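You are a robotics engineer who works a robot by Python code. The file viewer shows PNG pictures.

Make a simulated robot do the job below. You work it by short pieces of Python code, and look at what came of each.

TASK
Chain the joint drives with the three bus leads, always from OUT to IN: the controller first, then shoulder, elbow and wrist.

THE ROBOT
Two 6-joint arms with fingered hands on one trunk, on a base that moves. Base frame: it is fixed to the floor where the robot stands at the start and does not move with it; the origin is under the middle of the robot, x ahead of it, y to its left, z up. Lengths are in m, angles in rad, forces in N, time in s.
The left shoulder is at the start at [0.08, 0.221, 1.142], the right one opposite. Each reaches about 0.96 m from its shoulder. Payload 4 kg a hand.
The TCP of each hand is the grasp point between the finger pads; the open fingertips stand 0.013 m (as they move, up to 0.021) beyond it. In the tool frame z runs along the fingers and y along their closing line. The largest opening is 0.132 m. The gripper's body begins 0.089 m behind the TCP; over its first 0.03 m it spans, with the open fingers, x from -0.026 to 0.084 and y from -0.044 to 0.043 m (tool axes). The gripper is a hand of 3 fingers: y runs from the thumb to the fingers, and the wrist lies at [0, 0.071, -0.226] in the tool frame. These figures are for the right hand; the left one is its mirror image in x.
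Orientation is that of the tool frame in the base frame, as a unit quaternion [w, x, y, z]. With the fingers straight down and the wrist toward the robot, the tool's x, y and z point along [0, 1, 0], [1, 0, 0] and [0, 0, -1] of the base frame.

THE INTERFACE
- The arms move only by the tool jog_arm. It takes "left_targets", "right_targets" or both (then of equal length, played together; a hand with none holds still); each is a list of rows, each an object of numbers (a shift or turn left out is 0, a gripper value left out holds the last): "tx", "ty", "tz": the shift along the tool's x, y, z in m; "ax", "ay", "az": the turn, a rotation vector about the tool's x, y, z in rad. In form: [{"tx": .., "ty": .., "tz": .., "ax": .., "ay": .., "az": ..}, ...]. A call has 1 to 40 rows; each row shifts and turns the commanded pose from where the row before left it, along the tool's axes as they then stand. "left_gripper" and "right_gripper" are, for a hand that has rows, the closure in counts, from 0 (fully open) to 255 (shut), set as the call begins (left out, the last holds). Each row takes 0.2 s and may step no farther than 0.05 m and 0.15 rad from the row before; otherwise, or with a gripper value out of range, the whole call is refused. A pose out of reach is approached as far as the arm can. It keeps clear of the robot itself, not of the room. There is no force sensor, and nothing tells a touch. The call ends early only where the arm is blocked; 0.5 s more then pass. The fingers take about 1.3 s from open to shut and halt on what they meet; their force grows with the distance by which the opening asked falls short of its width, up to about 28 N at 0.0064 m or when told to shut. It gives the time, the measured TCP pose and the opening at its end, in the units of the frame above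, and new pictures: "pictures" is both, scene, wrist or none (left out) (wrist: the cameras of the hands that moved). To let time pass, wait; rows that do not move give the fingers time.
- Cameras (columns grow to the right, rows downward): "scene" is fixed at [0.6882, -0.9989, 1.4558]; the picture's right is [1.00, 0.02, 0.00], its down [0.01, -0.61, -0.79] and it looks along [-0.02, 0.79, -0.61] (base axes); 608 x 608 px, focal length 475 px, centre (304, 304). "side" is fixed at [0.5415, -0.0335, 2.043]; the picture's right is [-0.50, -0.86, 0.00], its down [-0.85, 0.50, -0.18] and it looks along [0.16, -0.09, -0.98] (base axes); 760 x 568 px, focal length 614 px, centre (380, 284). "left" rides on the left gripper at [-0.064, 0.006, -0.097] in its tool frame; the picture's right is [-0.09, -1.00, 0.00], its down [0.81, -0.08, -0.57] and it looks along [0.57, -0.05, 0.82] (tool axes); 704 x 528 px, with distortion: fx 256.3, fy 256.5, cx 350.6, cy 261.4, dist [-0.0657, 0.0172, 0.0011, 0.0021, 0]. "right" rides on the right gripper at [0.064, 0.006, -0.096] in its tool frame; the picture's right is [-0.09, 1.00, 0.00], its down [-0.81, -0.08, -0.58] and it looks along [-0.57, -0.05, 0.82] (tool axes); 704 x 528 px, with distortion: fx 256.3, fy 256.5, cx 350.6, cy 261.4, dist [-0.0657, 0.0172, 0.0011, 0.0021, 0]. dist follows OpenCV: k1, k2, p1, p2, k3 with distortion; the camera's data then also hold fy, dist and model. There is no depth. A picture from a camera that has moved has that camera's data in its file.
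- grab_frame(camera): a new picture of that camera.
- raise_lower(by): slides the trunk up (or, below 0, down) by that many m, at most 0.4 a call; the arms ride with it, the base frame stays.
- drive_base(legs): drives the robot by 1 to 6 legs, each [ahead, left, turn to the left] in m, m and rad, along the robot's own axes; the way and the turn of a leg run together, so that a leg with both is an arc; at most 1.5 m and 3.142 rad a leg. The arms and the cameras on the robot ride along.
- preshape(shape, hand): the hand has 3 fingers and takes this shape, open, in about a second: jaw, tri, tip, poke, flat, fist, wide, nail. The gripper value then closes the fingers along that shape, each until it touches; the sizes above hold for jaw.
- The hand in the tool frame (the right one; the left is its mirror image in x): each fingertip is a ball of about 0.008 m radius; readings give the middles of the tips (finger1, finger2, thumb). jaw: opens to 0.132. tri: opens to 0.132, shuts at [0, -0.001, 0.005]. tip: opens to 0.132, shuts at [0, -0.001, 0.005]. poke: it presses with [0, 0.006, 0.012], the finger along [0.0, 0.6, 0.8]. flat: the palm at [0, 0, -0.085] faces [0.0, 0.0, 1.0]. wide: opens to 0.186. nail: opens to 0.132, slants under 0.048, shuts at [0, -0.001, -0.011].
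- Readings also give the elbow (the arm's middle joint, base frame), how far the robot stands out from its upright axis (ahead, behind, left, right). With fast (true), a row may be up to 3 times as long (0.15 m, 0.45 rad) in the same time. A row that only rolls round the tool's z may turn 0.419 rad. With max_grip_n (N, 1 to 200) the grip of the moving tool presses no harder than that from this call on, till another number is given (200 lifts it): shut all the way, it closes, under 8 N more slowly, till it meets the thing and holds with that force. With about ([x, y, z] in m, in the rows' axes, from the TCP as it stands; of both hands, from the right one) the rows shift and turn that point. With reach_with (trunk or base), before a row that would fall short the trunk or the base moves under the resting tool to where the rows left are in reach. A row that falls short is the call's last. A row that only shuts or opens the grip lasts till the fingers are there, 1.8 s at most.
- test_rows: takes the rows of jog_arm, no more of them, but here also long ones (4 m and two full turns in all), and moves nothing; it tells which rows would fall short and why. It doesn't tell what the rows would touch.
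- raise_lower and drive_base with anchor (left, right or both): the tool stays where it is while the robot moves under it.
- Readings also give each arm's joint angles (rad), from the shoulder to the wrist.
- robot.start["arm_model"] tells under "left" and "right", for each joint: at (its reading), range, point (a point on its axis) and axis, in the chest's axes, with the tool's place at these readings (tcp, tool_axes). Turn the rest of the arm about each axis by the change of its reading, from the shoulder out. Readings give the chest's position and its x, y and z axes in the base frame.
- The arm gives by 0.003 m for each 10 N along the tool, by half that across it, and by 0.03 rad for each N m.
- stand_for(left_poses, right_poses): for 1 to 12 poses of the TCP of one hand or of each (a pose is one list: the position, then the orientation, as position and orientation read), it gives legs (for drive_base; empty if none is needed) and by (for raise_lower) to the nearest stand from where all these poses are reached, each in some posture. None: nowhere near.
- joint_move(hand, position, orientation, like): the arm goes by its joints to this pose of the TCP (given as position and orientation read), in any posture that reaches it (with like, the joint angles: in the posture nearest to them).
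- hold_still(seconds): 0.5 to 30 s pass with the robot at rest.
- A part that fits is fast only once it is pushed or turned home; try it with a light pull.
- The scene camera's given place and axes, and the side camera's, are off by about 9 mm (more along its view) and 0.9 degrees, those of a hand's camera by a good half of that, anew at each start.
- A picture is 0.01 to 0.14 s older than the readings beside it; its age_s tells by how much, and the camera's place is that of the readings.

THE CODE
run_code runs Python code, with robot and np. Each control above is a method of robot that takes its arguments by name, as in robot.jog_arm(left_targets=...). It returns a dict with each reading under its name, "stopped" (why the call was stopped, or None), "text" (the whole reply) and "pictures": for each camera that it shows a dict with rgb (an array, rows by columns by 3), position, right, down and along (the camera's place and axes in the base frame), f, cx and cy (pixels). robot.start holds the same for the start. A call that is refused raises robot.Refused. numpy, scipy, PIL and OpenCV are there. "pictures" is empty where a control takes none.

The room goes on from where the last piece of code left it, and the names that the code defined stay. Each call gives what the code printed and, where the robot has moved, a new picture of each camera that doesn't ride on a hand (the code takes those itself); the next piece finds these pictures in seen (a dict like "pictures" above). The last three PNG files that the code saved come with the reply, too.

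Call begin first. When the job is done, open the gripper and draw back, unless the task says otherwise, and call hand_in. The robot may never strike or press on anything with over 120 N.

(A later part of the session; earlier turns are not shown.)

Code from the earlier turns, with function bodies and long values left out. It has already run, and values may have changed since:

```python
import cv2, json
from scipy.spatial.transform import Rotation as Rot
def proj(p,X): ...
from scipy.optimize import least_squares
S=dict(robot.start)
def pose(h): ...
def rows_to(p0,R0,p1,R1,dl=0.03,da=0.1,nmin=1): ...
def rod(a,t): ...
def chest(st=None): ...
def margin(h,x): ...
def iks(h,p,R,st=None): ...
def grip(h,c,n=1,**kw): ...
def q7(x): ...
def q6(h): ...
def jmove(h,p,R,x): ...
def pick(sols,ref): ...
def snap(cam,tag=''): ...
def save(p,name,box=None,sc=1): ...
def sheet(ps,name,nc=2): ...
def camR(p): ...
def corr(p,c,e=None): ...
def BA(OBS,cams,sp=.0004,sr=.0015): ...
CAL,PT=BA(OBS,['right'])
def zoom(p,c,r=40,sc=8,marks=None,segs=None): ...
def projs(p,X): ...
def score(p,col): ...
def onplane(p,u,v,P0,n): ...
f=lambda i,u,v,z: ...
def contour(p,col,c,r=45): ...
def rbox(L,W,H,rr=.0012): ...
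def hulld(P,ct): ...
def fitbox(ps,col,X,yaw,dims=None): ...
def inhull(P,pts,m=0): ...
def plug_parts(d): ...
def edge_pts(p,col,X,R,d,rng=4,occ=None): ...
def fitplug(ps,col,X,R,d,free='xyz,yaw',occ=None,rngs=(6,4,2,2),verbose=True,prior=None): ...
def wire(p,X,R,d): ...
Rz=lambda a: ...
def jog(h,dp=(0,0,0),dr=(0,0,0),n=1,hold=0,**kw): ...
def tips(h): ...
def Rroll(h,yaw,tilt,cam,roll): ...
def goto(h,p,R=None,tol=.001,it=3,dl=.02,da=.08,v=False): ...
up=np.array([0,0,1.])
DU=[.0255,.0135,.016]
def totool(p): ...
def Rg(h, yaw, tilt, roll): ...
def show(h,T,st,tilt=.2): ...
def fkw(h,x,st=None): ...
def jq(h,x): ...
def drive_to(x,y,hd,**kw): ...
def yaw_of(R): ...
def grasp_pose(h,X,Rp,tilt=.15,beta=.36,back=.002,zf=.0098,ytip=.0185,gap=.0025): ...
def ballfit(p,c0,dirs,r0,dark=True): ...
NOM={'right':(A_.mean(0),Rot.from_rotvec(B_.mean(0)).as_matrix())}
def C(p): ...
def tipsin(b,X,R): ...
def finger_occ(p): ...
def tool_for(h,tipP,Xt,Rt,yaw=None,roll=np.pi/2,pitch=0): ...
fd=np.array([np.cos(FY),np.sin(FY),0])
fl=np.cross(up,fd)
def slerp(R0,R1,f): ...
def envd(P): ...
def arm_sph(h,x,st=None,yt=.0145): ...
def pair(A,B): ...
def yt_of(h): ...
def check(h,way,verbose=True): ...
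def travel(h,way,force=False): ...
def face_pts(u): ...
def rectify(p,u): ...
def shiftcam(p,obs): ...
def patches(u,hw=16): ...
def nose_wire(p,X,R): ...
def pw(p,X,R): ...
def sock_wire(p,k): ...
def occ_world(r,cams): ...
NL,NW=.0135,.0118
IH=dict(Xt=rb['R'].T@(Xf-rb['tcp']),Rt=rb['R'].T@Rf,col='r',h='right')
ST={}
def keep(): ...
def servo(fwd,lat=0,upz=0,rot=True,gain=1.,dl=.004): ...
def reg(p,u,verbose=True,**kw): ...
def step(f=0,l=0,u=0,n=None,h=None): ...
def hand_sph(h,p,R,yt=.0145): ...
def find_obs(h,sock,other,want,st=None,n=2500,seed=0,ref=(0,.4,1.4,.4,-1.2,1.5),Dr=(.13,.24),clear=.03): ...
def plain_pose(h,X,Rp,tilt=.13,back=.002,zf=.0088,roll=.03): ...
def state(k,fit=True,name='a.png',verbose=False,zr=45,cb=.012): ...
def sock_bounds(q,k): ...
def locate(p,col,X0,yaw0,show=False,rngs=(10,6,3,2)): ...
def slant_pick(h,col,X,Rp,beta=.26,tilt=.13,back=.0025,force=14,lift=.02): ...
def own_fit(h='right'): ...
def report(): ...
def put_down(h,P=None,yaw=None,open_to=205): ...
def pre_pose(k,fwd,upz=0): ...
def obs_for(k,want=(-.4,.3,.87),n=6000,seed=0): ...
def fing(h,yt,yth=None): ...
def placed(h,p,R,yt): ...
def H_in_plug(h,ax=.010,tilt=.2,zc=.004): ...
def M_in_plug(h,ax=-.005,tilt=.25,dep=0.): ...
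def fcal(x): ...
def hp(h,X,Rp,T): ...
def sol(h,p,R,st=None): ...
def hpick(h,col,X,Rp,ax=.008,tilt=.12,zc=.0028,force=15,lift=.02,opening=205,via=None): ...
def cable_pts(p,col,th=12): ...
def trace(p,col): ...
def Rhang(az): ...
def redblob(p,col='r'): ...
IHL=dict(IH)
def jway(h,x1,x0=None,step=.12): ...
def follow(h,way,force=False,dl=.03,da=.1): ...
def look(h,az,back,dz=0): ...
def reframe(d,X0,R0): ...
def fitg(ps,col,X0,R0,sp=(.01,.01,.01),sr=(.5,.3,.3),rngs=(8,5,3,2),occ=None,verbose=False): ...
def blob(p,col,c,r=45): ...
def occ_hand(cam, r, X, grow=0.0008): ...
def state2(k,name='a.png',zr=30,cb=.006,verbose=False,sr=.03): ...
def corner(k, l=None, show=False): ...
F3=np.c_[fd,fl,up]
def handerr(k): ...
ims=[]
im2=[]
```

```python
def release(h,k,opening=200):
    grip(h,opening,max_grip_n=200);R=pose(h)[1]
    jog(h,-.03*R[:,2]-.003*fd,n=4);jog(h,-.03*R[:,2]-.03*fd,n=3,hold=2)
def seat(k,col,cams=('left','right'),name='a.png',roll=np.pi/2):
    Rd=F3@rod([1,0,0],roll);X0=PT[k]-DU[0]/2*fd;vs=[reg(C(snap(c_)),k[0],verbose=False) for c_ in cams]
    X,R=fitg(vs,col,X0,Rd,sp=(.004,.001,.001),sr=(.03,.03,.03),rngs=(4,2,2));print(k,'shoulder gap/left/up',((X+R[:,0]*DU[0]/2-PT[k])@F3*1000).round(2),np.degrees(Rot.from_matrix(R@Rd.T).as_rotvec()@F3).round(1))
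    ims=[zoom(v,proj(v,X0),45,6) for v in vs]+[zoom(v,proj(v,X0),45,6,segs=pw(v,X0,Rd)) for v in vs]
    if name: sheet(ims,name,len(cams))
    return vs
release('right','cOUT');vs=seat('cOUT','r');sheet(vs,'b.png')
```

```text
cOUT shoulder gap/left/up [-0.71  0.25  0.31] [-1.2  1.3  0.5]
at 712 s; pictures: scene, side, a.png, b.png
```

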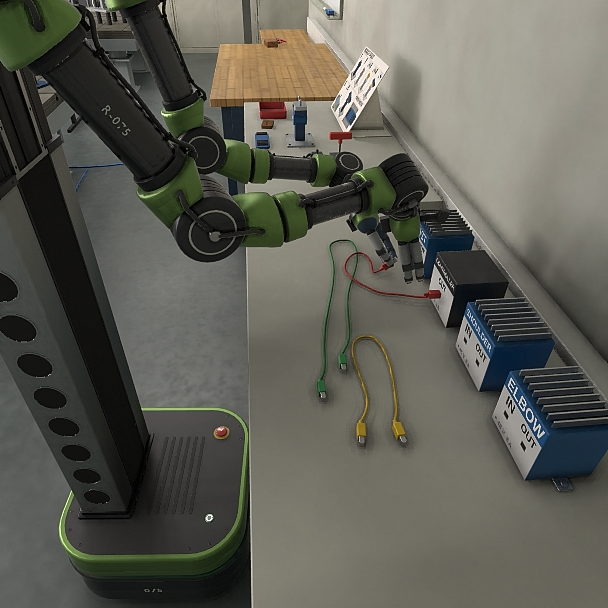

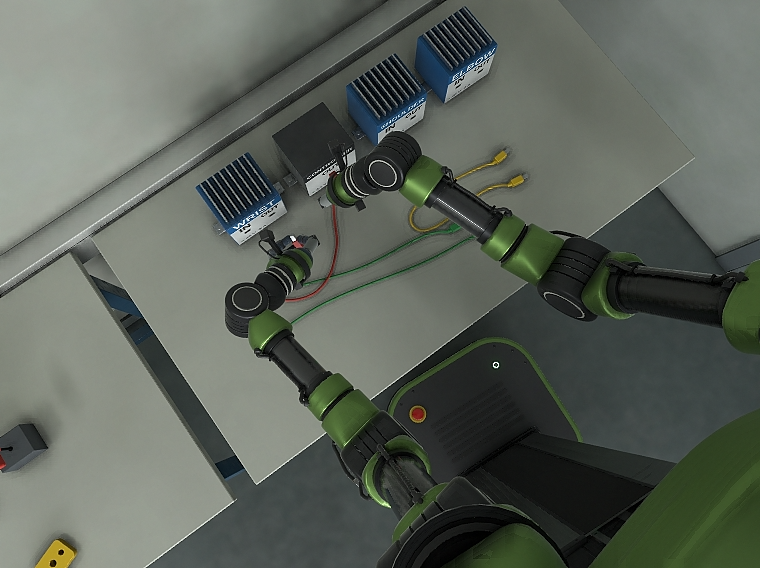

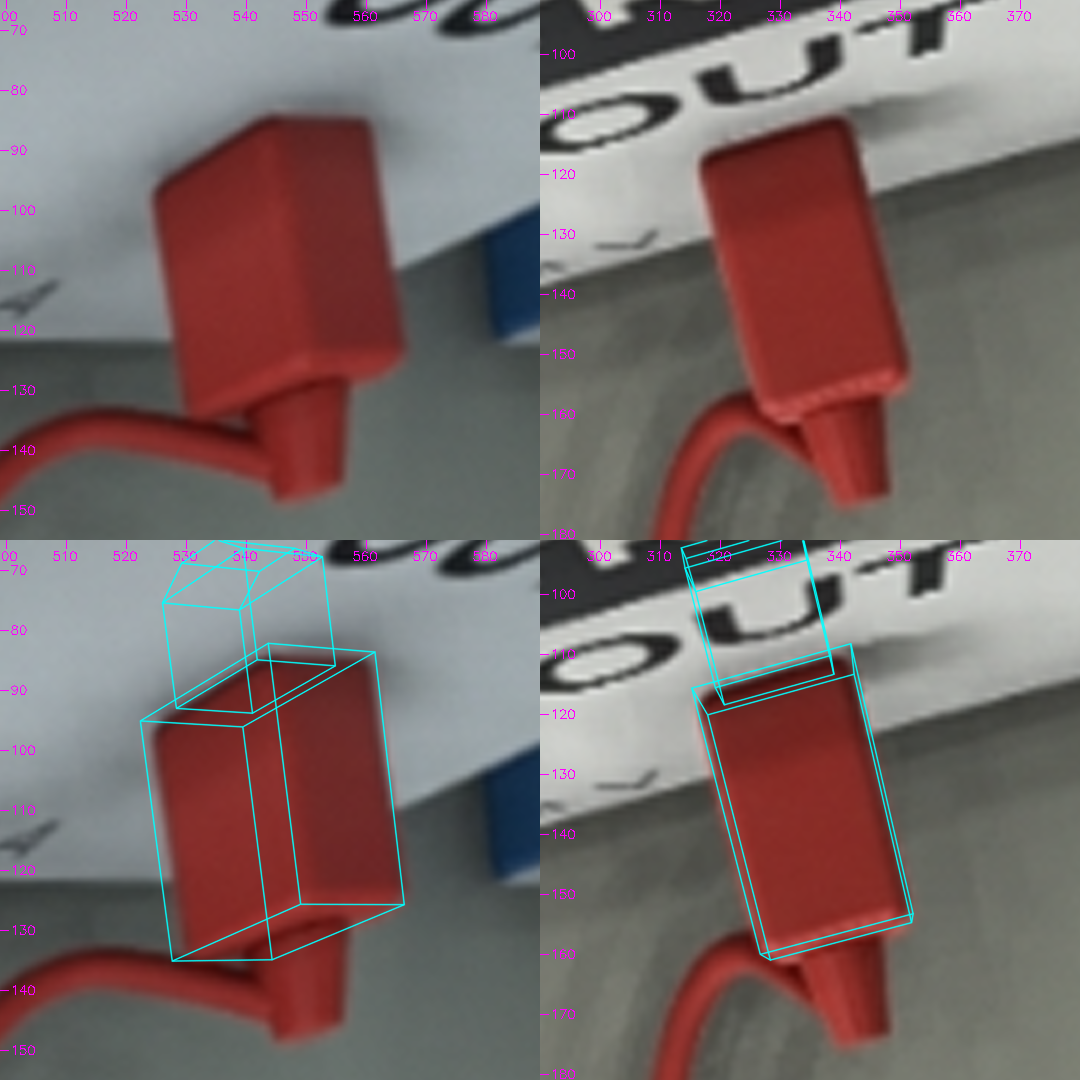

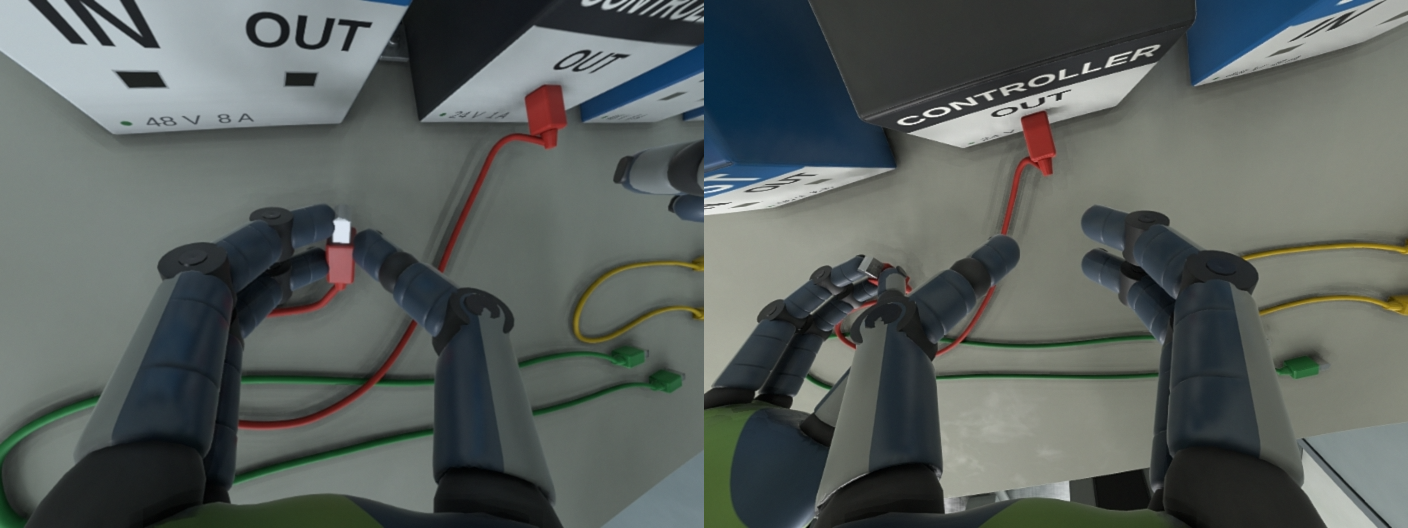

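```python
IHR=dict(IH);IH.clear();IH.update(IHL);d=own_fit('left');IHL=dict(IH)
def Hpose(X,Rp): R=Rp@IH['Rt'].T;return X-R@IH['Xt'],R
def pass_opts(H,M,Xs,yaws,rolls,pitches=(0,),st=None,TM=None,top=8):
    TM=TM or M_in_plug(M,-.0055,.25);out=[]
    for X in Xs:
        for yw in yaws:
            for ro in rolls:
              for pt in pitches:
                Rp=Rz(yw)@rod([0,1,0],pt)@rod([1,0,0],ro);X=np.array(X,float);ph,Rh_=Hpose(X,Rp);pm,Rm=hp(M,X,Rp,TM)
                xh=sol(H,ph,Rh_,st);xm=sol(M,pm,Rm,st);xm2=sol(M,pm-.06*Rm[:,2],Rm,st);xh2=sol(H,ph-.05*Rh_[:,2],Rh_,st)
                if any(x is None for x in(xh,xm,xm2,xh2)): continue
                mg=min(margin(H,xh),margin(M,xm),margin(M,xm2),margin(H,xh2),xh[2]-.4,xm[2]-.4,-xh[4]-.15,-xm[4]-.15)
                A,B=arm_sph(H,xh,st),arm_sph(M,xm,st);ev=min((envd(A[0])-A[1]).min(),(envd(B[0])-B[1]).min())
                out.append((round(mg,2),round(ev,3),X.tolist(),yw,ro,pt,xh.round(2),xm.round(2)))
    out.sort(key=lambda o:-o[0])
    for o in out[:top]: print(o)
    return out
po_=pass_opts('left','right',[(.84,-.2,.95),(.84,-.2,1.05),(.80,-.22,1.0)],(-.3,0,.3),(-.6,-.8,-1.0))
# finger clearance with the measured in-hand pose
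Hh=placed('left',*Hpose(np.zeros(3),np.eye(3)),.012)
for ax in(-.0055,-.007):
  for tl in(.15,.25):
    T=M_in_plug('right',ax,tl)
    print(ax,tl,[round(pair(Hh,placed('right',T[0]-b*T[1][:,2],T[1],yt))*1000,1) for b,yt in((0,.0145),(0,.021),(.01,.021),(.02,.021),(0,.025),(.01,.025))])
```

```text
own fit shift [ 0.2 -1.3  0. ] [-0.7 -0.9  0.5]
in-grasp roll -1.1 tilt -7.7 tips [[20.5, 8.9, 0.9], [-3.4, 12.8, 4.2], [6.8, -13.7, 2.8]]
(np.float64(0.36), np.float64(0.075), [0.84, -0.2, 0.95], 0.3, -1.0, 0, array([ 0.1 ,  0.21,  1.21,  1.68, -1.56,  1.45]), array([-0.14,  0.21,  1.44,  1.28, -1.53,  1.45]))
(np.float64(0.34), np.float64(0.091), [0.84, -0.2, 0.95], 0.3, -0.8, 0, array([ 0.06,  0.2 ,  1.36,  1.48, -1.51,  1.62]), array([-0.09,  0.24,  1.3 ,  1.49, -1.56,  1.36]))
(np.float64(0.33), np.float64(0.164), [0.84, -0.2, 1.05], 0.3, -0.6, 0, array([ 0.  ,  0.25,  1.71,  1.26, -1.58,  2.05]), array([-0.05,  0.24,  1.47,  1.69, -1.59,  1.56]))
(np.float64(0.32), np.float64(0.166), [0.84, -0.2, 1.05], 0.3, -0.8, 0, array([ 0.06,  0.21,  1.65,  1.46, -1.54,  1.91]), array([-0.09,  0.23,  1.59,  1.49, -1.59,  1.65]))
(np.float64(0.3), np.float64(0.16), [0.84, -0.2, 1.05], 0.3, -1.0, 0, array([ 0.1 ,  0.18,  1.55,  1.67, -1.53,  1.75]), array([-0.14,  0.24,  1.69,  1.28, -1.61,  1.72]))
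(np.float64(0.29), np.float64(0.095), [0.84, -0.2, 0.95], 0.3, -0.6, 0, array([ 0.  ,  0.21,  1.46,  1.27, -1.49,  1.78]), array([-0.05,  0.28,  1.11,  1.68, -1.62,  1.25]))
(np.float64(0.29), np.float64(0.157), [0.8, -0.22, 1.0], 0.3, -0.8, 0, array([ 0.02,  0.08,  1.66,  1.46, -1.49,  1.8 ]), array([-0.05,  0.11,  1.61,  1.49, -1.61,  1.54]))
(np.float64(0.29), np.float64(0.142), [0.8, -0.22, 1.0], 0.3, -1.0, 0, array([ 0.07,  0.07,  1.54,  1.67, -1.51,  1.63]), array([-0.11,  0.11,  1.73,  1.29, -1.61,  1.61]))
-0.0055 0.15 [np.float64(-1.3), np.float64(-1.3), np.float64(1.6), np.float64(1.0), np.float64(-1.3), np.float64(1.6)]
-0.0055 0.25 [np.float64(0.3), np.float64(3.3), np.float64(3.9), np.float64(3.3), np.float64(3.3), np.float64(5.1)]
-0.007 0.15 [np.float64(0.2), np.float64(0.2), np.float64(3.0), np.float64(2.5), np.float64(0.2), np.float64(3.0)]
-0.007 0.25 [np.float64(0.6), np.float64(4.8), np.float64(5.3), np.float64(4.7), np.float64(4.8), np.float64(6.4)]
at 712 s; pictures: none, as the robot has not moved
```

```python
def M2(h,ax=-.0045,tilt=.25,sk=.17,dep=0.):
    # sk: turn about the plug's thin axis so that the rear finger meets the boot
    s_=1 if h=='right' else -1;R=rod([0,1,0],sk)@Rroll(h,0,tilt,'front',s_*np.pi/2);return np.array([ax,s_*dep,0])-R@[0,0,.0045],R
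T=M2('right');print('measured',(-IHR['Rt'].T@IHR['Xt']*1000).round(1),IHR['Rt'].T.round(2).tolist());print('model',(T[0]*1000).round(1),T[1].round(2).tolist())
def clr(Hh,M,T,v=False):
    res=[]
    for b,yt in((0,.0145),(0,.021),(.007,.021),(.014,.021),(.025,.021)):
        B=placed(M,T[0]-b*T[1][:,2],T[1],yt);D=np.linalg.norm(Hh[0][:,None]-B[0][None],axis=2)-Hh[1][:,None]-B[1][None];i,j=np.unravel_index(D.argmin(),D.shape);res.append((round(D.min()*1000,1),int(i),int(j)))
    return res
for sk in(0,.1,.17):
  for ax,tl in((-.0055,.25),(-.0065,.25),(-.0065,.32)):
    print(sk,ax,tl,clr(Hh,'right',M2('right',ax,tl,sk)))
```

```text
measured [-7.6 -2.8  1. ] [[0.95, -0.16, 0.26], [-0.27, -0.04, 0.96], [-0.14, -0.99, -0.08]]
model [-5.6 -4.4  0.2] [[0.95, -0.17, 0.24], [-0.25, -0.0, 0.97], [-0.16, -0.99, -0.04]]
0 -0.0055 0.25 [(np.float64(0.3), 45, 0), (np.float64(3.3), 21, 21), (np.float64(4.3), 8, 7), (np.float64(3.5), 7, 2), (np.float64(3.5), 7, 0)]
0 -0.0065 0.25 [(np.float64(0.5), 45, 0), (np.float64(4.3), 21, 21), (np.float64(5.3), 8, 7), (np.float64(4.5), 7, 2), (np.float64(4.5), 7, 0)]
0 -0.0065 0.32 [(np.float64(0.5), 45, 0), (np.float64(4.8), 46, 0), (np.float64(6.4), 7, 3), (np.float64(5.6), 4, 0), (np.float64(6.3), 7, 0)]
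0.1 -0.0055 0.25 [(np.float64(-1.3), 21, 21), (np.float64(-1.5), 21, 21), (np.float64(0.6), 21, 21), (np.float64(1.3), 7, 2), (np.float64(1.4), 7, 0)]
0.1 -0.0065 0.25 [(np.float64(-0.3), 21, 21), (np.float64(-0.5), 21, 21), (np.float64(1.5), 21, 21), (np.float64(2.3), 7, 2), (np.float64(2.4), 7, 0)]
0.1 -0.0065 0.32 [(np.float64(0.2), 45, 0), (np.float64(2.7), 21, 21), (np.float64(4.2), 8, 7), (np.float64(3.7), 7, 2), (np.float64(4.2), 7, 0)]
0.17 -0.0055 0.25 [(np.float64(-4.6), 21, 21), (np.float64(-4.9), 21, 21), (np.float64(-2.8), 21, 21), (np.float64(-0.3), 9, 7), (np.float64(-0.0), 7, 0)]
0.17 -0.0065 0.25 [(np.float64(-3.6), 21, 21), (np.float64(-3.9), 21, 21), (np.float64(-1.8), 21, 21), (np.float64(0.7), 7, 2), (np.float64(0.9), 7, 0)]
0.17 -0.0065 0.32 [(np.float64(-0.4), 21, 21), (np.float64(-0.7), 21, 21), (np.float64(1.6), 21, 21), (np.float64(2.1), 7, 2), (np.float64(2.7), 7, 0)]
at 712 s; pictures: none, as the robot has not moved
```

```python
TM=M2('right',-.006,.28,0,-.001);print(clr(Hh,'right',TM))
Xp=np.array([.835,-.2,1.0]);Rp=Rz(.3)@rod([1,0,0],-.8)
pm,Rm=hp('right',Xp,Rp,TM);ph,Rhh=Hpose(Xp,Rp)
print(travel('right',[((.87,-.25,1.0),pose('right')[1]),(pm-.09*Rm[:,2],Rm)]))
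print(travel('left',[(pose('left')[0]+[-.02,0,.09],pose('left')[1]),(ph+[0,.06,0],Rhh),(ph,Rhh)]))
goto('left',ph,Rhh,it=1)
a=C(snap('right'));l=C(snap('left'));Xw=l['tcp']+l['R']@IH['Xt'];Rw=l['R']@IH['Rt']
sheet([a,l],'a.png');sheet([zoom(a,proj(a,Xw),45,7,segs=pw(a,Xw,Rw))],'b.png',1);print(S['left_grip_width'])
```

```text
[(np.float64(1.1), 45, 0), (np.float64(5.1), 21, 21), (np.float64(4.9), 7, 3), (np.float64(4.2), 4, 0), (np.float64(4.7), 7, 0)]
right path: env 0.060 other 0.078 joint 0.30 j6 1.21 [ 0.06  0.19  1.69  1.53 -1.71  1.67]
True
left path: env 0.041 other 0.047 joint 0.34 j6 1.44 [ 0.07  0.18  1.53  1.47 -1.53  1.76]
True
0.0099
at 721 s; pictures: scene, side, a.png, b.png
```

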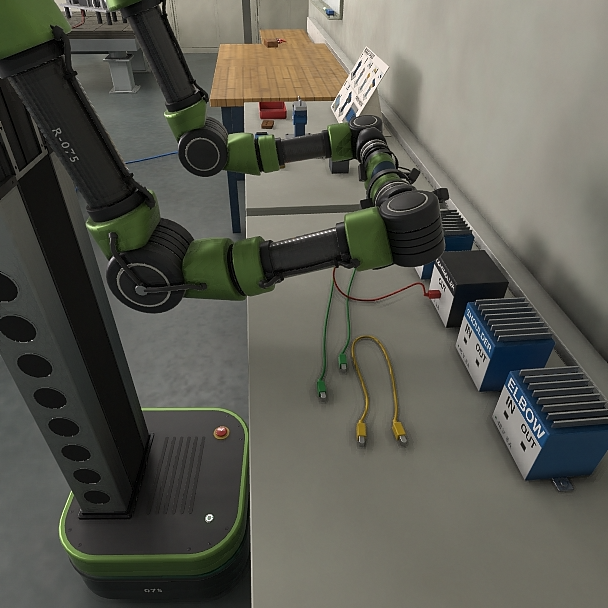

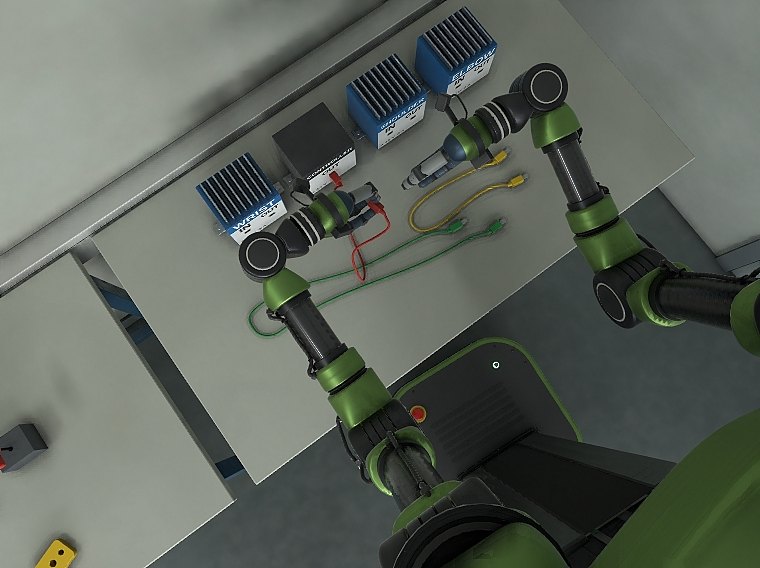

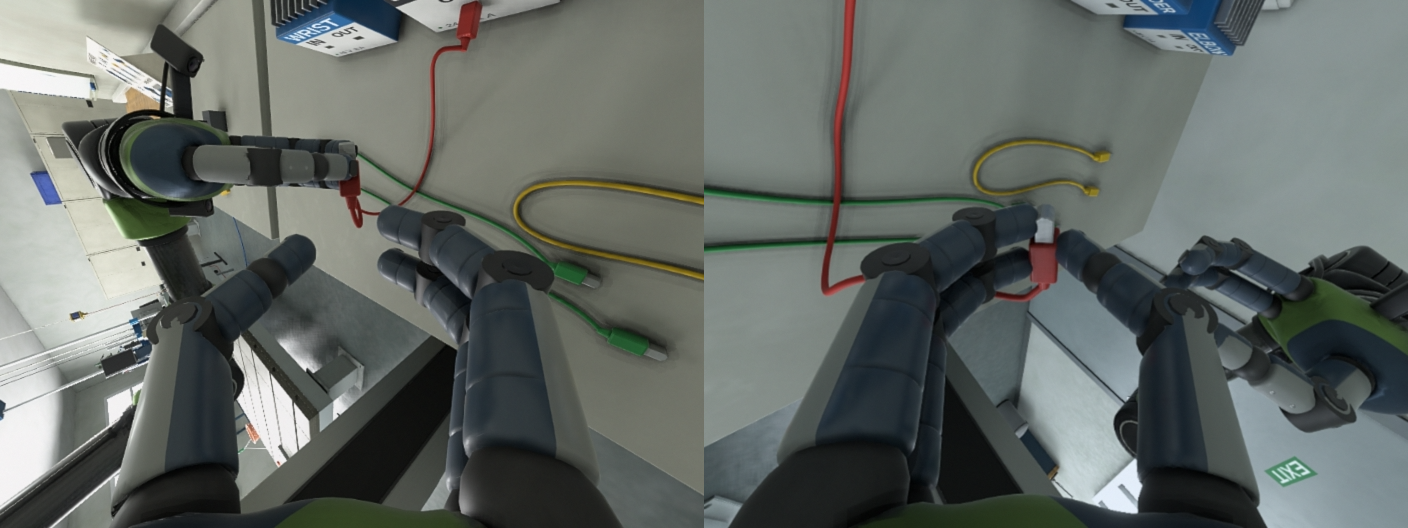

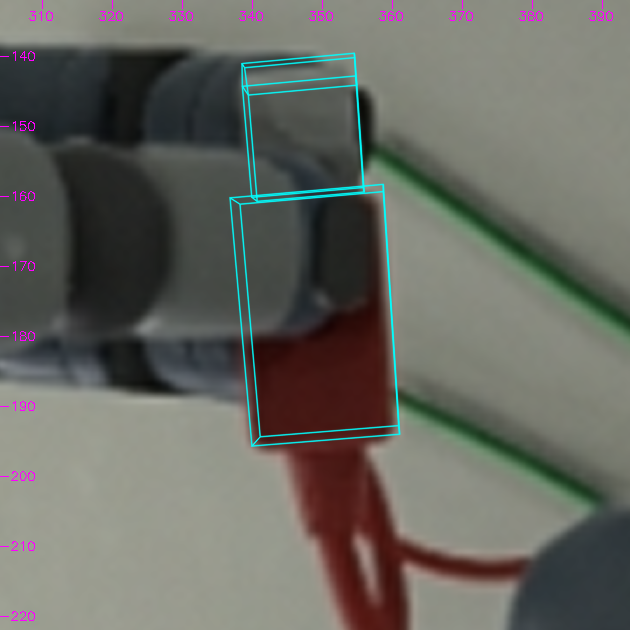

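```python
def passfit(H,M,col,show=None):
    a=C(snap(M));l=C(snap(H));X0=l['tcp']+l['R']@IH['Xt'];R0=l['R']@IH['Rt'];B0=rbox(*DU);x=np.zeros(9)
    oc=[finger_occ(a)+occ_hand(a,l,X0,0.),finger_occ(l)+occ_hand(l,a,X0,0.)]
    # unknowns: plug in H's frame (shift, turn) and the shift of H as a whole against M
    def un(x): return X0+x[:3]+x[6:],R0@cv2.Rodrigues(x[3:6])[0],dict(l,position=l['position']+x[6:])
    for rng in(4,2,2):
        X,R,ll=un(x);E=[edge_pts(c_,col,X,R,DU,rng,o_) for c_,o_ in zip((a,ll),oc)]
        def f(x):
            X,R,ll=un(x);B=B0@R.T+X
            return np.concatenate([hulld(projs(c_,B),e) for c_,e in zip((a,ll),E) if len(e)]+[x[:3]/.001*.5,x[3:6]/.03*.5,x[6:]/.001*.5])
        x=least_squares(f,x,loss='cauchy',f_scale=max(.5,rng/4),x_scale=[.001]*3+[.05]*3+[.001]*3).x
    X,R,ll=un(x);print('shift',((X-X0)@R0*1000).round(1),'turn',np.degrees(x[3:6]).round(1),'n',[len(e) for e in E],'M tips',tipsin(a,X,R).round(1).tolist(),'w',S[H+'_grip_width'],S[M+'_grip_width'])
    im=[zoom(a,(345,225),63,5,segs=pw(a,X,R)),zoom(ll,(350,245),63,5,segs=pw(ll,X,R))]
    if show: sheet(im,show)
    return X,R,a,im
goto('right',pm-.03*Rm[:,2],Rm,it=2,dl=.01)
X,R,a,im=passfit('left','right','r','a.png')
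pm,Rm=hp('right',X,R,TM)
print(robot.test_rows(right_targets=rows_to(*pose('right'),pm,Rm,.005,.03))['text'])
```

```text
shift [-0.9  0.7  1.1] turn [-0.2  1.3 -0.2] n [69, 58] M tips [[0.4, -34.4, -20.8], [-23.2, -27.1, -20.9], [-13.3, -32.6, 24.8]] w 0.0099 0.0299
every row is in reach
right fingertips at the last pose, as now bent (base frame): [[0.843, -0.215, 0.986], [0.819, -0.216, 0.982], [0.822, -0.185, 1.016]]
at 724 s; pictures: scene, side, a.png
```

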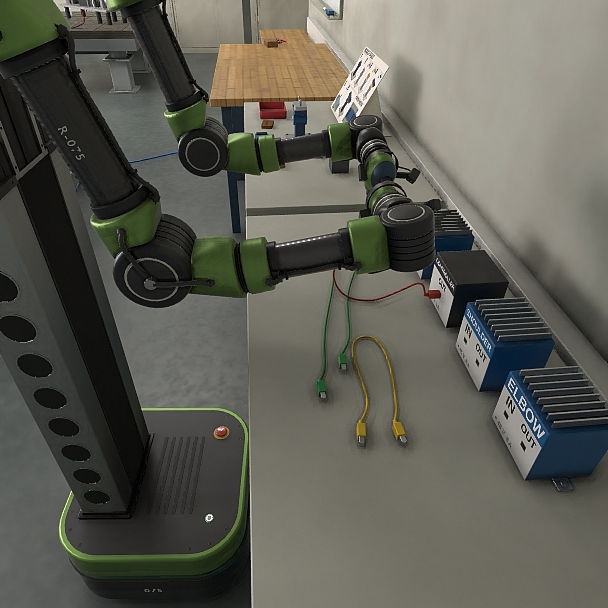

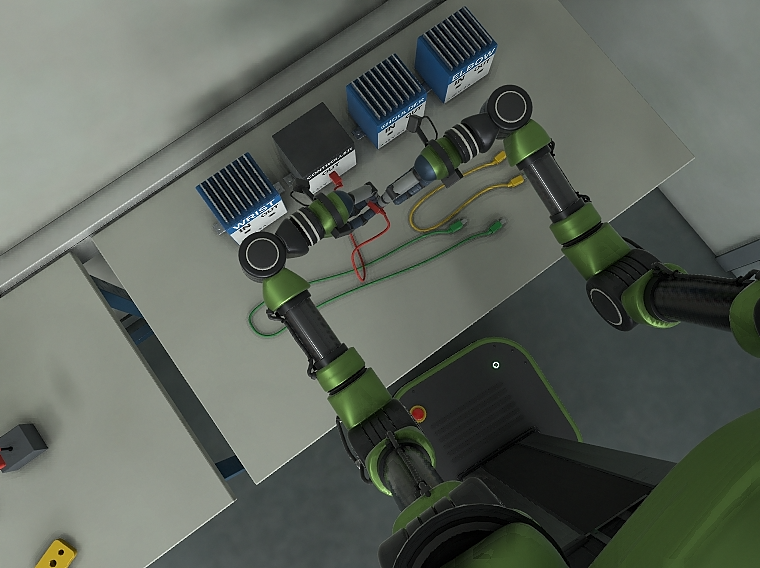

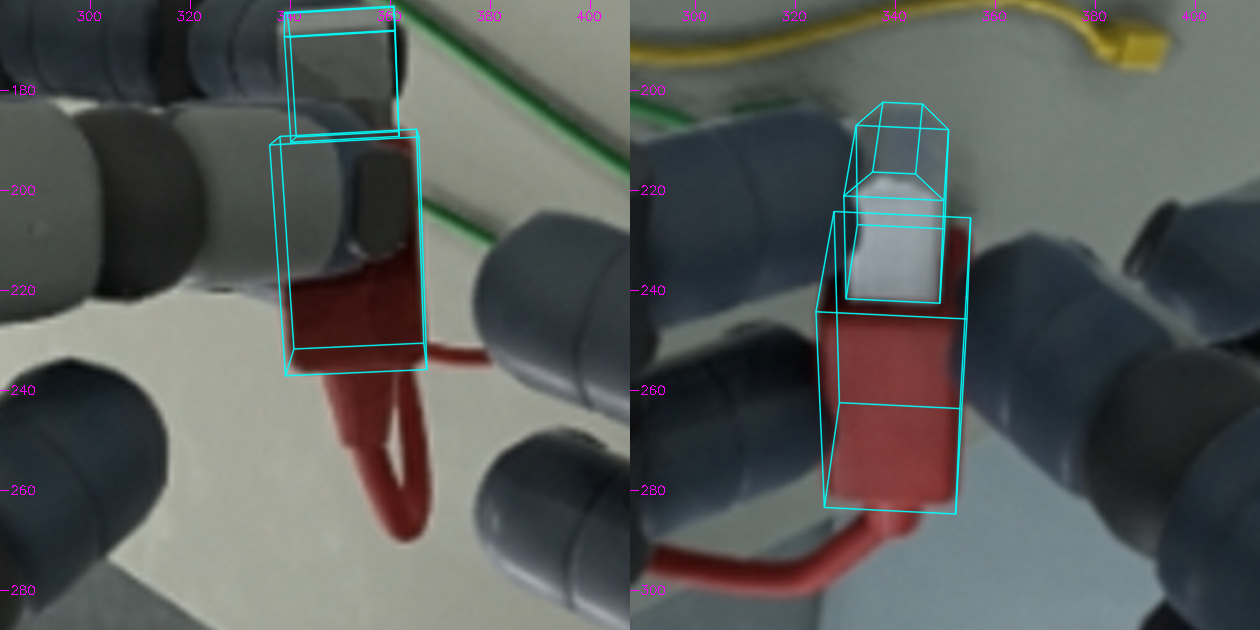

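```python
goto('right',pm-.012*Rm[:,2],Rm,it=1,dl=.004)
X,R,a,im1=passfit('left','right','r')
pm,Rm2=hp('right',X,R,TM)
jog('right',pm-a['tcp'],n=4,hold=3)
X,R,a,im2=passfit('left','right','r');sheet(im1+im2,'a.png')
```

```text
shift [-1.8  2.5  0.7] turn [-0.5  1.8 -0.7] n [77, 56] M tips [[3.0, -16.7, -21.5], [-20.5, -9.3, -21.1], [-9.7, -14.9, 24.3]] w 0.0099 0.0299
shift [-1.6  1.3  0.1] turn [-0.1  0.5 -0.4] n [85, 55] M tips [[5.5, -2.1, -24.1], [-18.0, 5.4, -23.2], [-6.1, 0.0, 22.0]] w 0.0099 0.0299
at 727 s; pictures: scene, side, a.png
```

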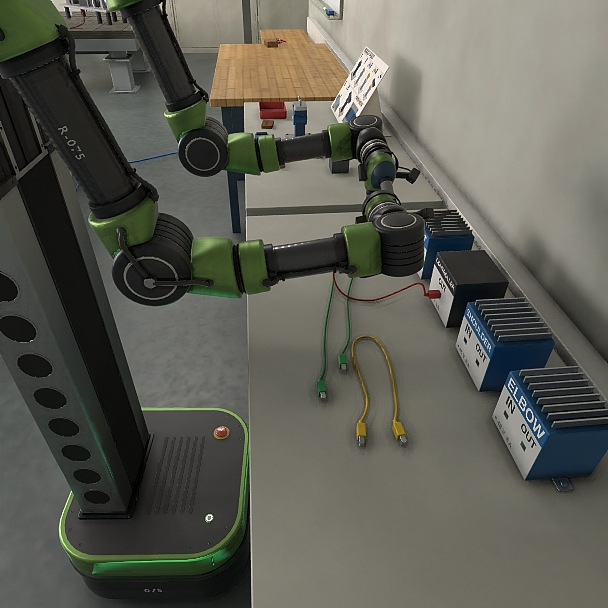

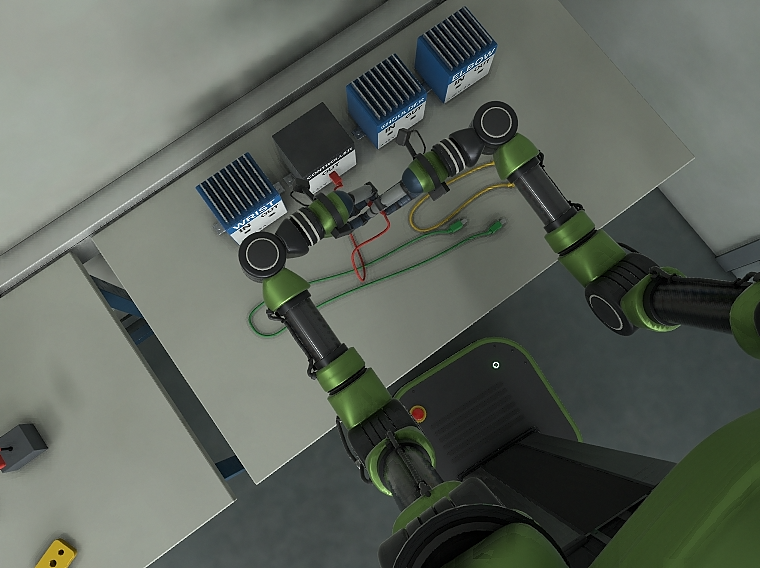

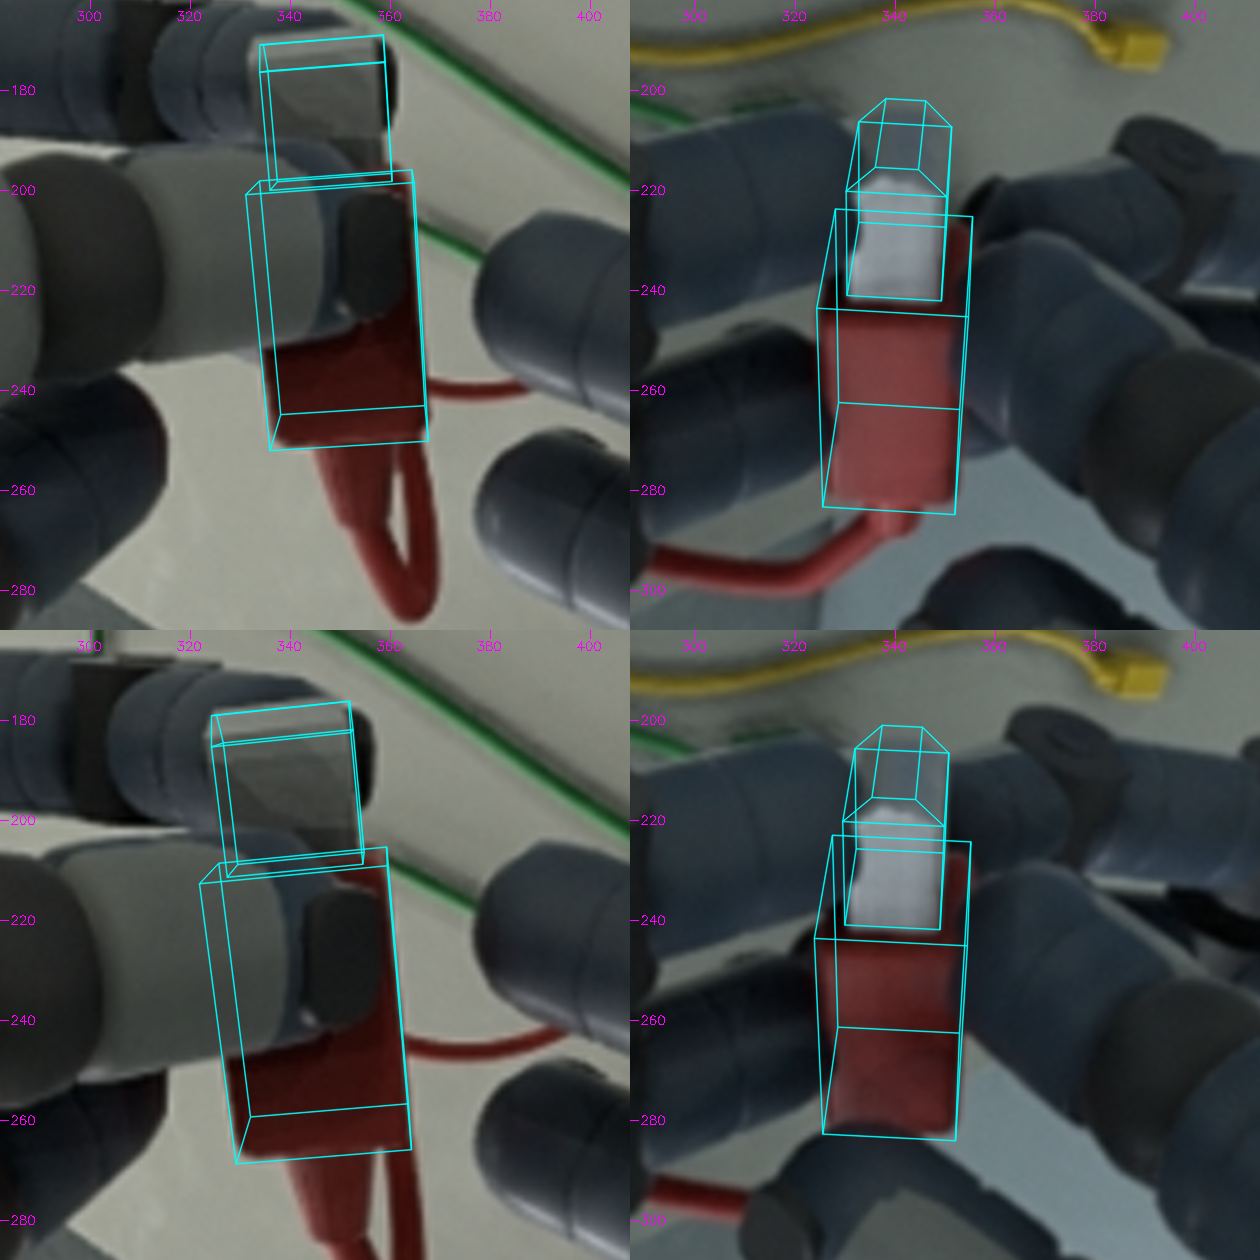

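```python
jog('right',R@np.array([0,-.0016,.0007]),n=2,hold=3)
X,R,a,im1=passfit('left','right','r')
grip('right',255,max_grip_n=15)
X,R,a,im2=passfit('left','right','r');sheet(im1+im2,'a.png')
```

```text
shift [-1.9  1.7  0.4] turn [-0.8  1.5 -0.3] n [82, 57] M tips [[6.3, -5.1, -22.8], [-17.2, 2.5, -22.3], [-6.2, -3.5, 23.0]] w 0.0099 0.0299
shift [-1.2  0.2  0.4] turn [-0.4 -1.9 -0.1] n [26, 35] M tips [[4.4, -3.7, -15.1], [-19.1, 3.7, -9.9], [-6.3, -1.1, 12.3]] w 0.0103 0.0122
at 730 s; pictures: scene, side, a.png
```

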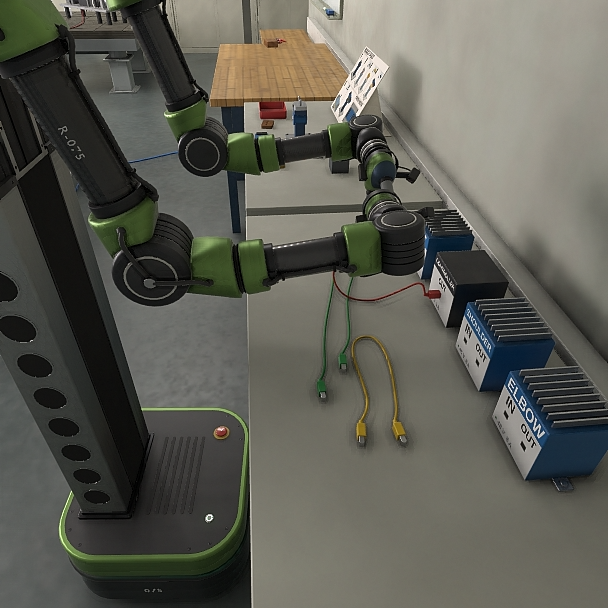

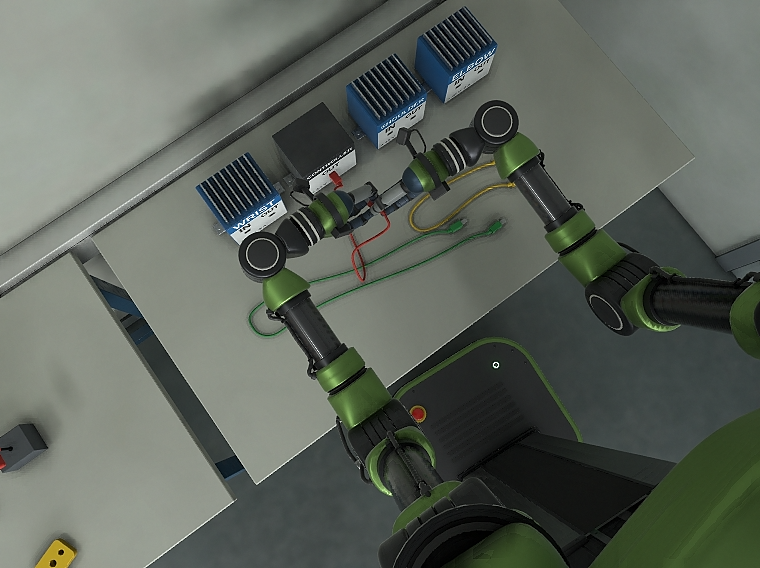

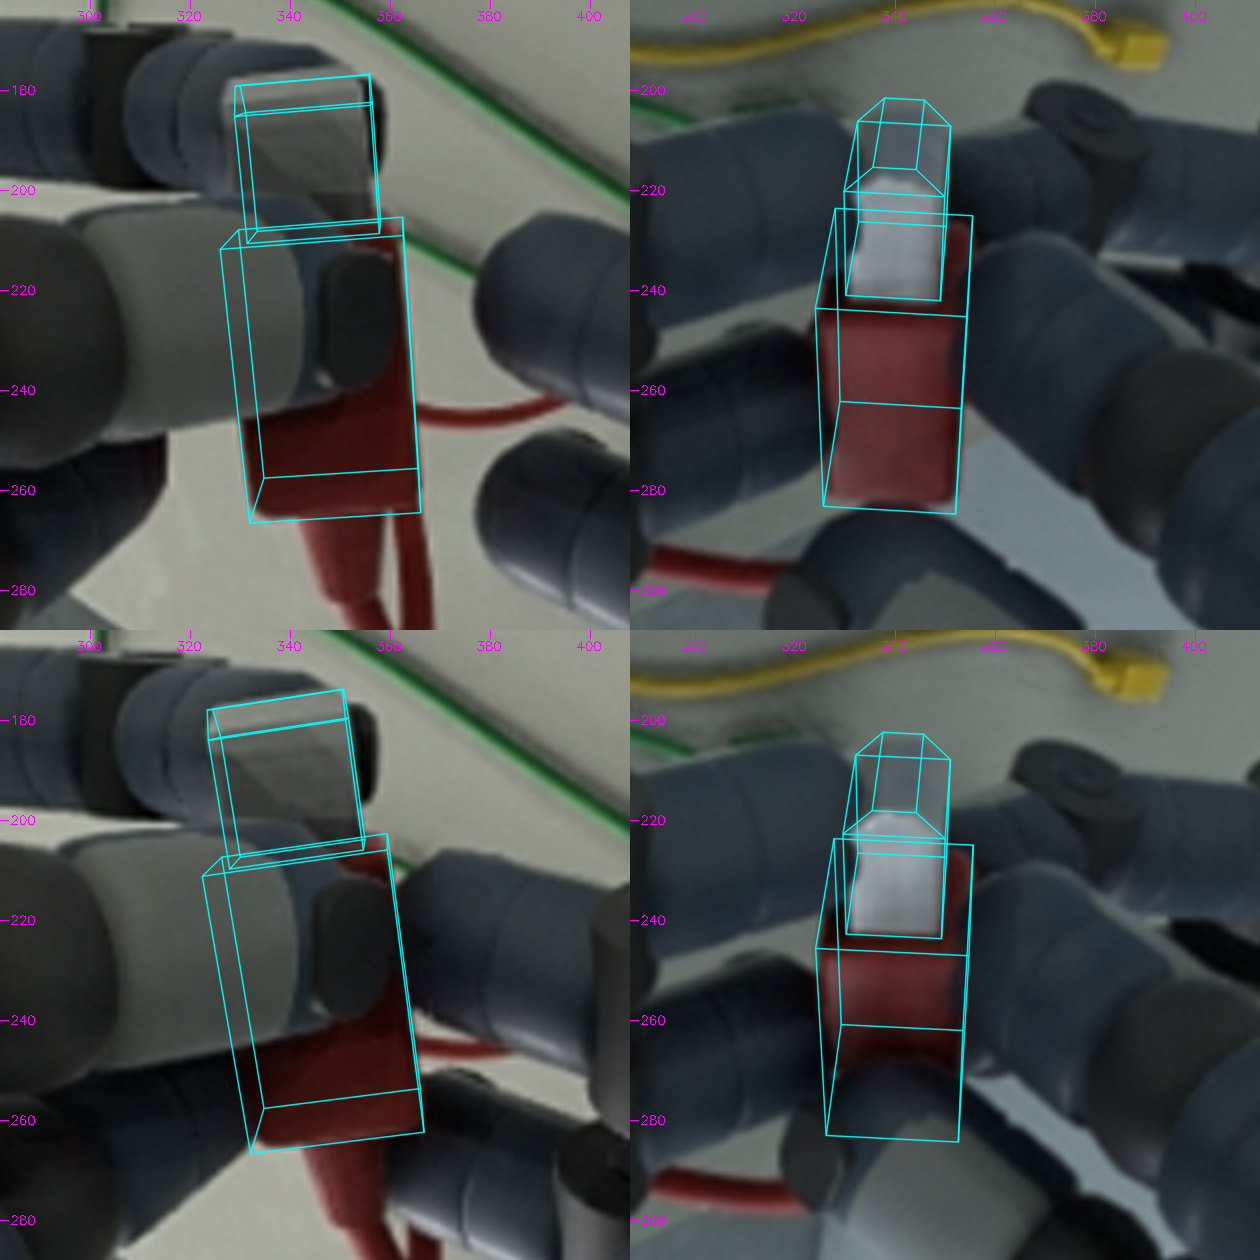

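```python
Xt_,Rt_=a['R'].T@(X-a['tcp']),a['R'].T@R
Mm=placed('right',*pose('right'),.0135);pl,Rl=pose('left')
for fx in(0,.3):
    print([round(pair(Mm,placed('left',pl-b*Rl[:,2]+fx*b*R[:,0],Rl,.0205))*1000,1) for b in(0,.005,.01,.015,.02,.03,.04)])
grip('left',208,max_grip_n=200)
jog('left',-.03*Rl[:,2]+.006*R[:,0],n=5);jog('left',-.05*Rl[:,2],n=3,hold=2)
IH.clear();IH.update(Xt=Xt_,Rt=Rt_,col='r',h='right',roll=-np.pi/2)
def twofit(show='a.png',sr=.12):
    h=IH['h'];o='left' if h=='right' else 'right';col=IH['col']
    a=C(snap(h));l=C(snap(o));X0=a['tcp']+a['R']@IH['Xt'];R0=a['R']@IH['Rt'];B0=rbox(*DU);x=np.zeros(9)
    oc=[finger_occ(a),finger_occ(l)+occ_hand(l,a,X0,-.0005)]
    def un(x): return X0+x[:3],R0@cv2.Rodrigues(x[3:6])[0],dict(l,position=l['position']+x[6:])
    for rng in(7,4,2,2):
        X,R,ll=un(x);E=[edge_pts(c_,col,X,R,DU,rng,o_) for c_,o_ in zip((a,ll),oc)]
        def f(x):
            X,R,ll=un(x);B=B0@R.T+X
            return np.concatenate([hulld(projs(c_,B),e) for c_,e in zip((a,ll),E) if len(e)]+[x[:3]/.0015*.5,x[3:6]/[.04,sr,.02]*.5,x[6:]/.001*.5])
        x=least_squares(f,x,loss='cauchy',f_scale=max(.5,rng/4),x_scale=[.001]*3+[.05]*3+[.001]*3).x
    X,R,ll=un(x);print('shift',(x[:3]@R0*1000).round(1),'turn',np.degrees(x[3:6]).round(1),'n',[len(e) for e in E],'tips',tipsin(a,X,R).round(1).tolist(),'w',S[h+'_grip_width'])
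    IH['Xt'],IH['Rt']=a['R'].T@(X-a['tcp']),a['R'].T@R
    if show: sheet([zoom(a,(345,225),63,5,segs=pw(a,X,R)),zoom(ll,proj(ll,X),45,7,segs=pw(ll,X,R))],show)
twofit()
```

```text
[np.float64(7.2), np.float64(5.7), np.float64(5.1), np.float64(5.7), np.float64(6.2), np.float64(7.9), np.float64(12.0)]
[np.float64(7.2), np.float64(6.2), np.float64(6.3), np.float64(7.7), np.float64(10.2), np.float64(16.6), np.float64(23.3)]
shift [-0.3  1.6  0.2] turn [ 1.7 -0.9 -2.5] n [55, 59] tips [[4.7, -5.6, -15.2], [-19.0, 1.0, -9.8], [-5.7, -2.5, 12.3]] w 0.0116
at 734 s; pictures: scene, side, a.png
```

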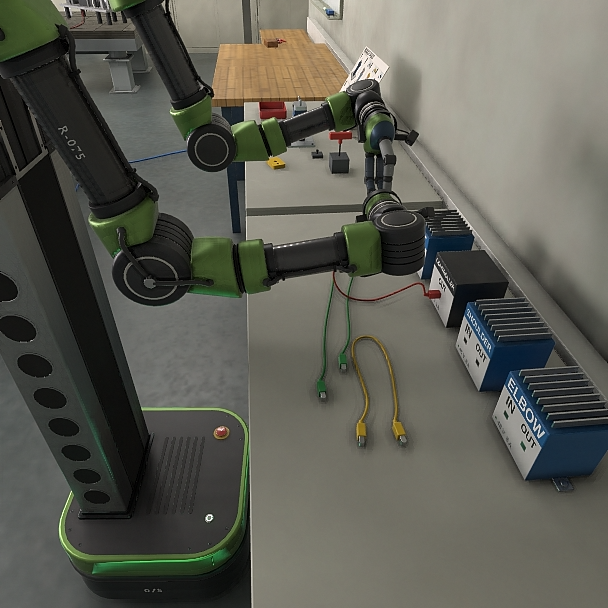

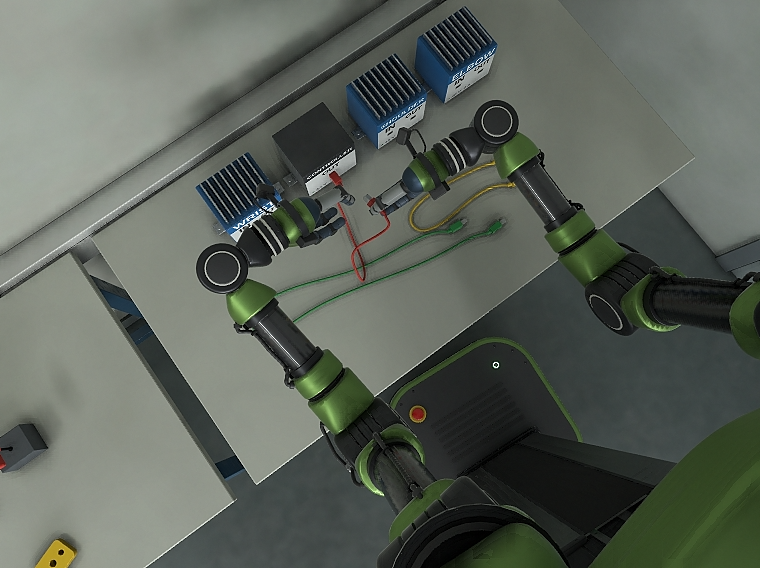

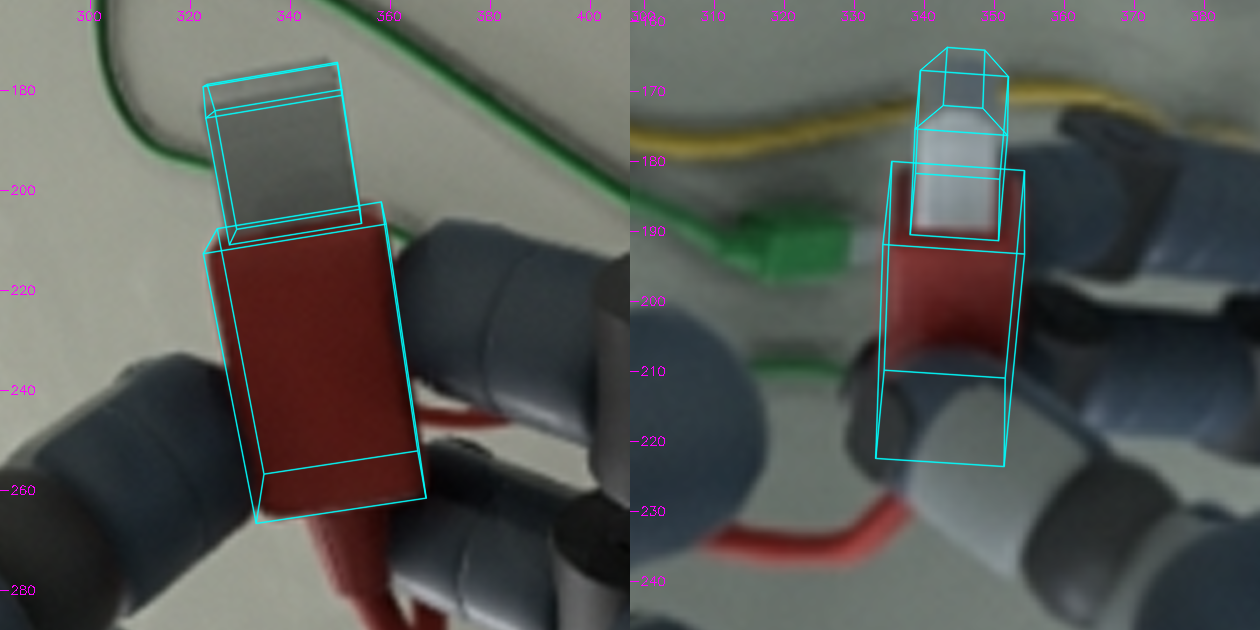

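```python
def clear_at(k,f=.0135):
    h=IH['h'];p_,R_=pre_pose(k,f);x=sol(h,p_,R_);A=arm_sph(h,x,None,.014);e=envd(A[0])-A[1];i=np.argsort(e)[:4]
    cam=p_+R_@NOM[h][0];print(k,x.round(2),'clear',(e[i]*1000).round(1),A[1][i],'cam',((cam-PT[k])@F3).round(3),cam[2].round(3))
    big=A[1]>.015;print('big parts',(e[big]*1000).round(1))
clear_at('sIN')
ob=obs_for('sIN',want=(-.45,.78,.42),n=9000)
for b in ob[:6]: print(round(b[1],3),b[2].round(2),b[3].round(3),b[5].round(2))
```

```text
sIN [-0.11  0.52  0.89  0.7  -1.2   1.39] clear [-0.5  3.   9.4  9.8] [0.009 0.011 0.009 0.012] cam [ 0.018 -0.005  0.116] 0.961
big parts [ 23.3  20.5  11.6  55.9 101.9  25.8 282.6 280.7 222.3  91.4 424.9]
28 [(0.208, [-0.47, 0.69, 0.56], [-0.2, 0.11, 1.26, 0.98, -0.87, 0.58]), (0.222, [-0.43, 0.75, 0.5], [-0.15, 0.1, 1.26, 1.35, -1.02, 0.93])]
0.208 [-0.47  0.69  0.56] [ 0.929 -0.2    0.853] [-0.2   0.11  1.26  0.98 -0.87  0.58]
0.222 [-0.43  0.75  0.5 ] [ 0.885 -0.23   0.854] [-0.15  0.1   1.26  1.35 -1.02  0.93]
0.212 [-0.45  0.73  0.51] [ 0.911 -0.229  0.849] [-0.05  0.35  0.84  1.23 -1.44  0.09]
0.218 [-0.54  0.68  0.49] [ 0.928 -0.2    0.853] [-0.21  0.07  1.19  1.28 -0.7   0.19]
0.239 [-0.46  0.78  0.42] [ 0.89  -0.213  0.846] [-0.09  0.09  1.15  1.52 -1.07  0.52]
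0.217 [-0.37  0.75  0.55] [ 0.928 -0.205  0.855] [-0.08  0.23  1.1   1.17 -1.22  0.42]
at 734 s; pictures: none, as the robot has not moved
```

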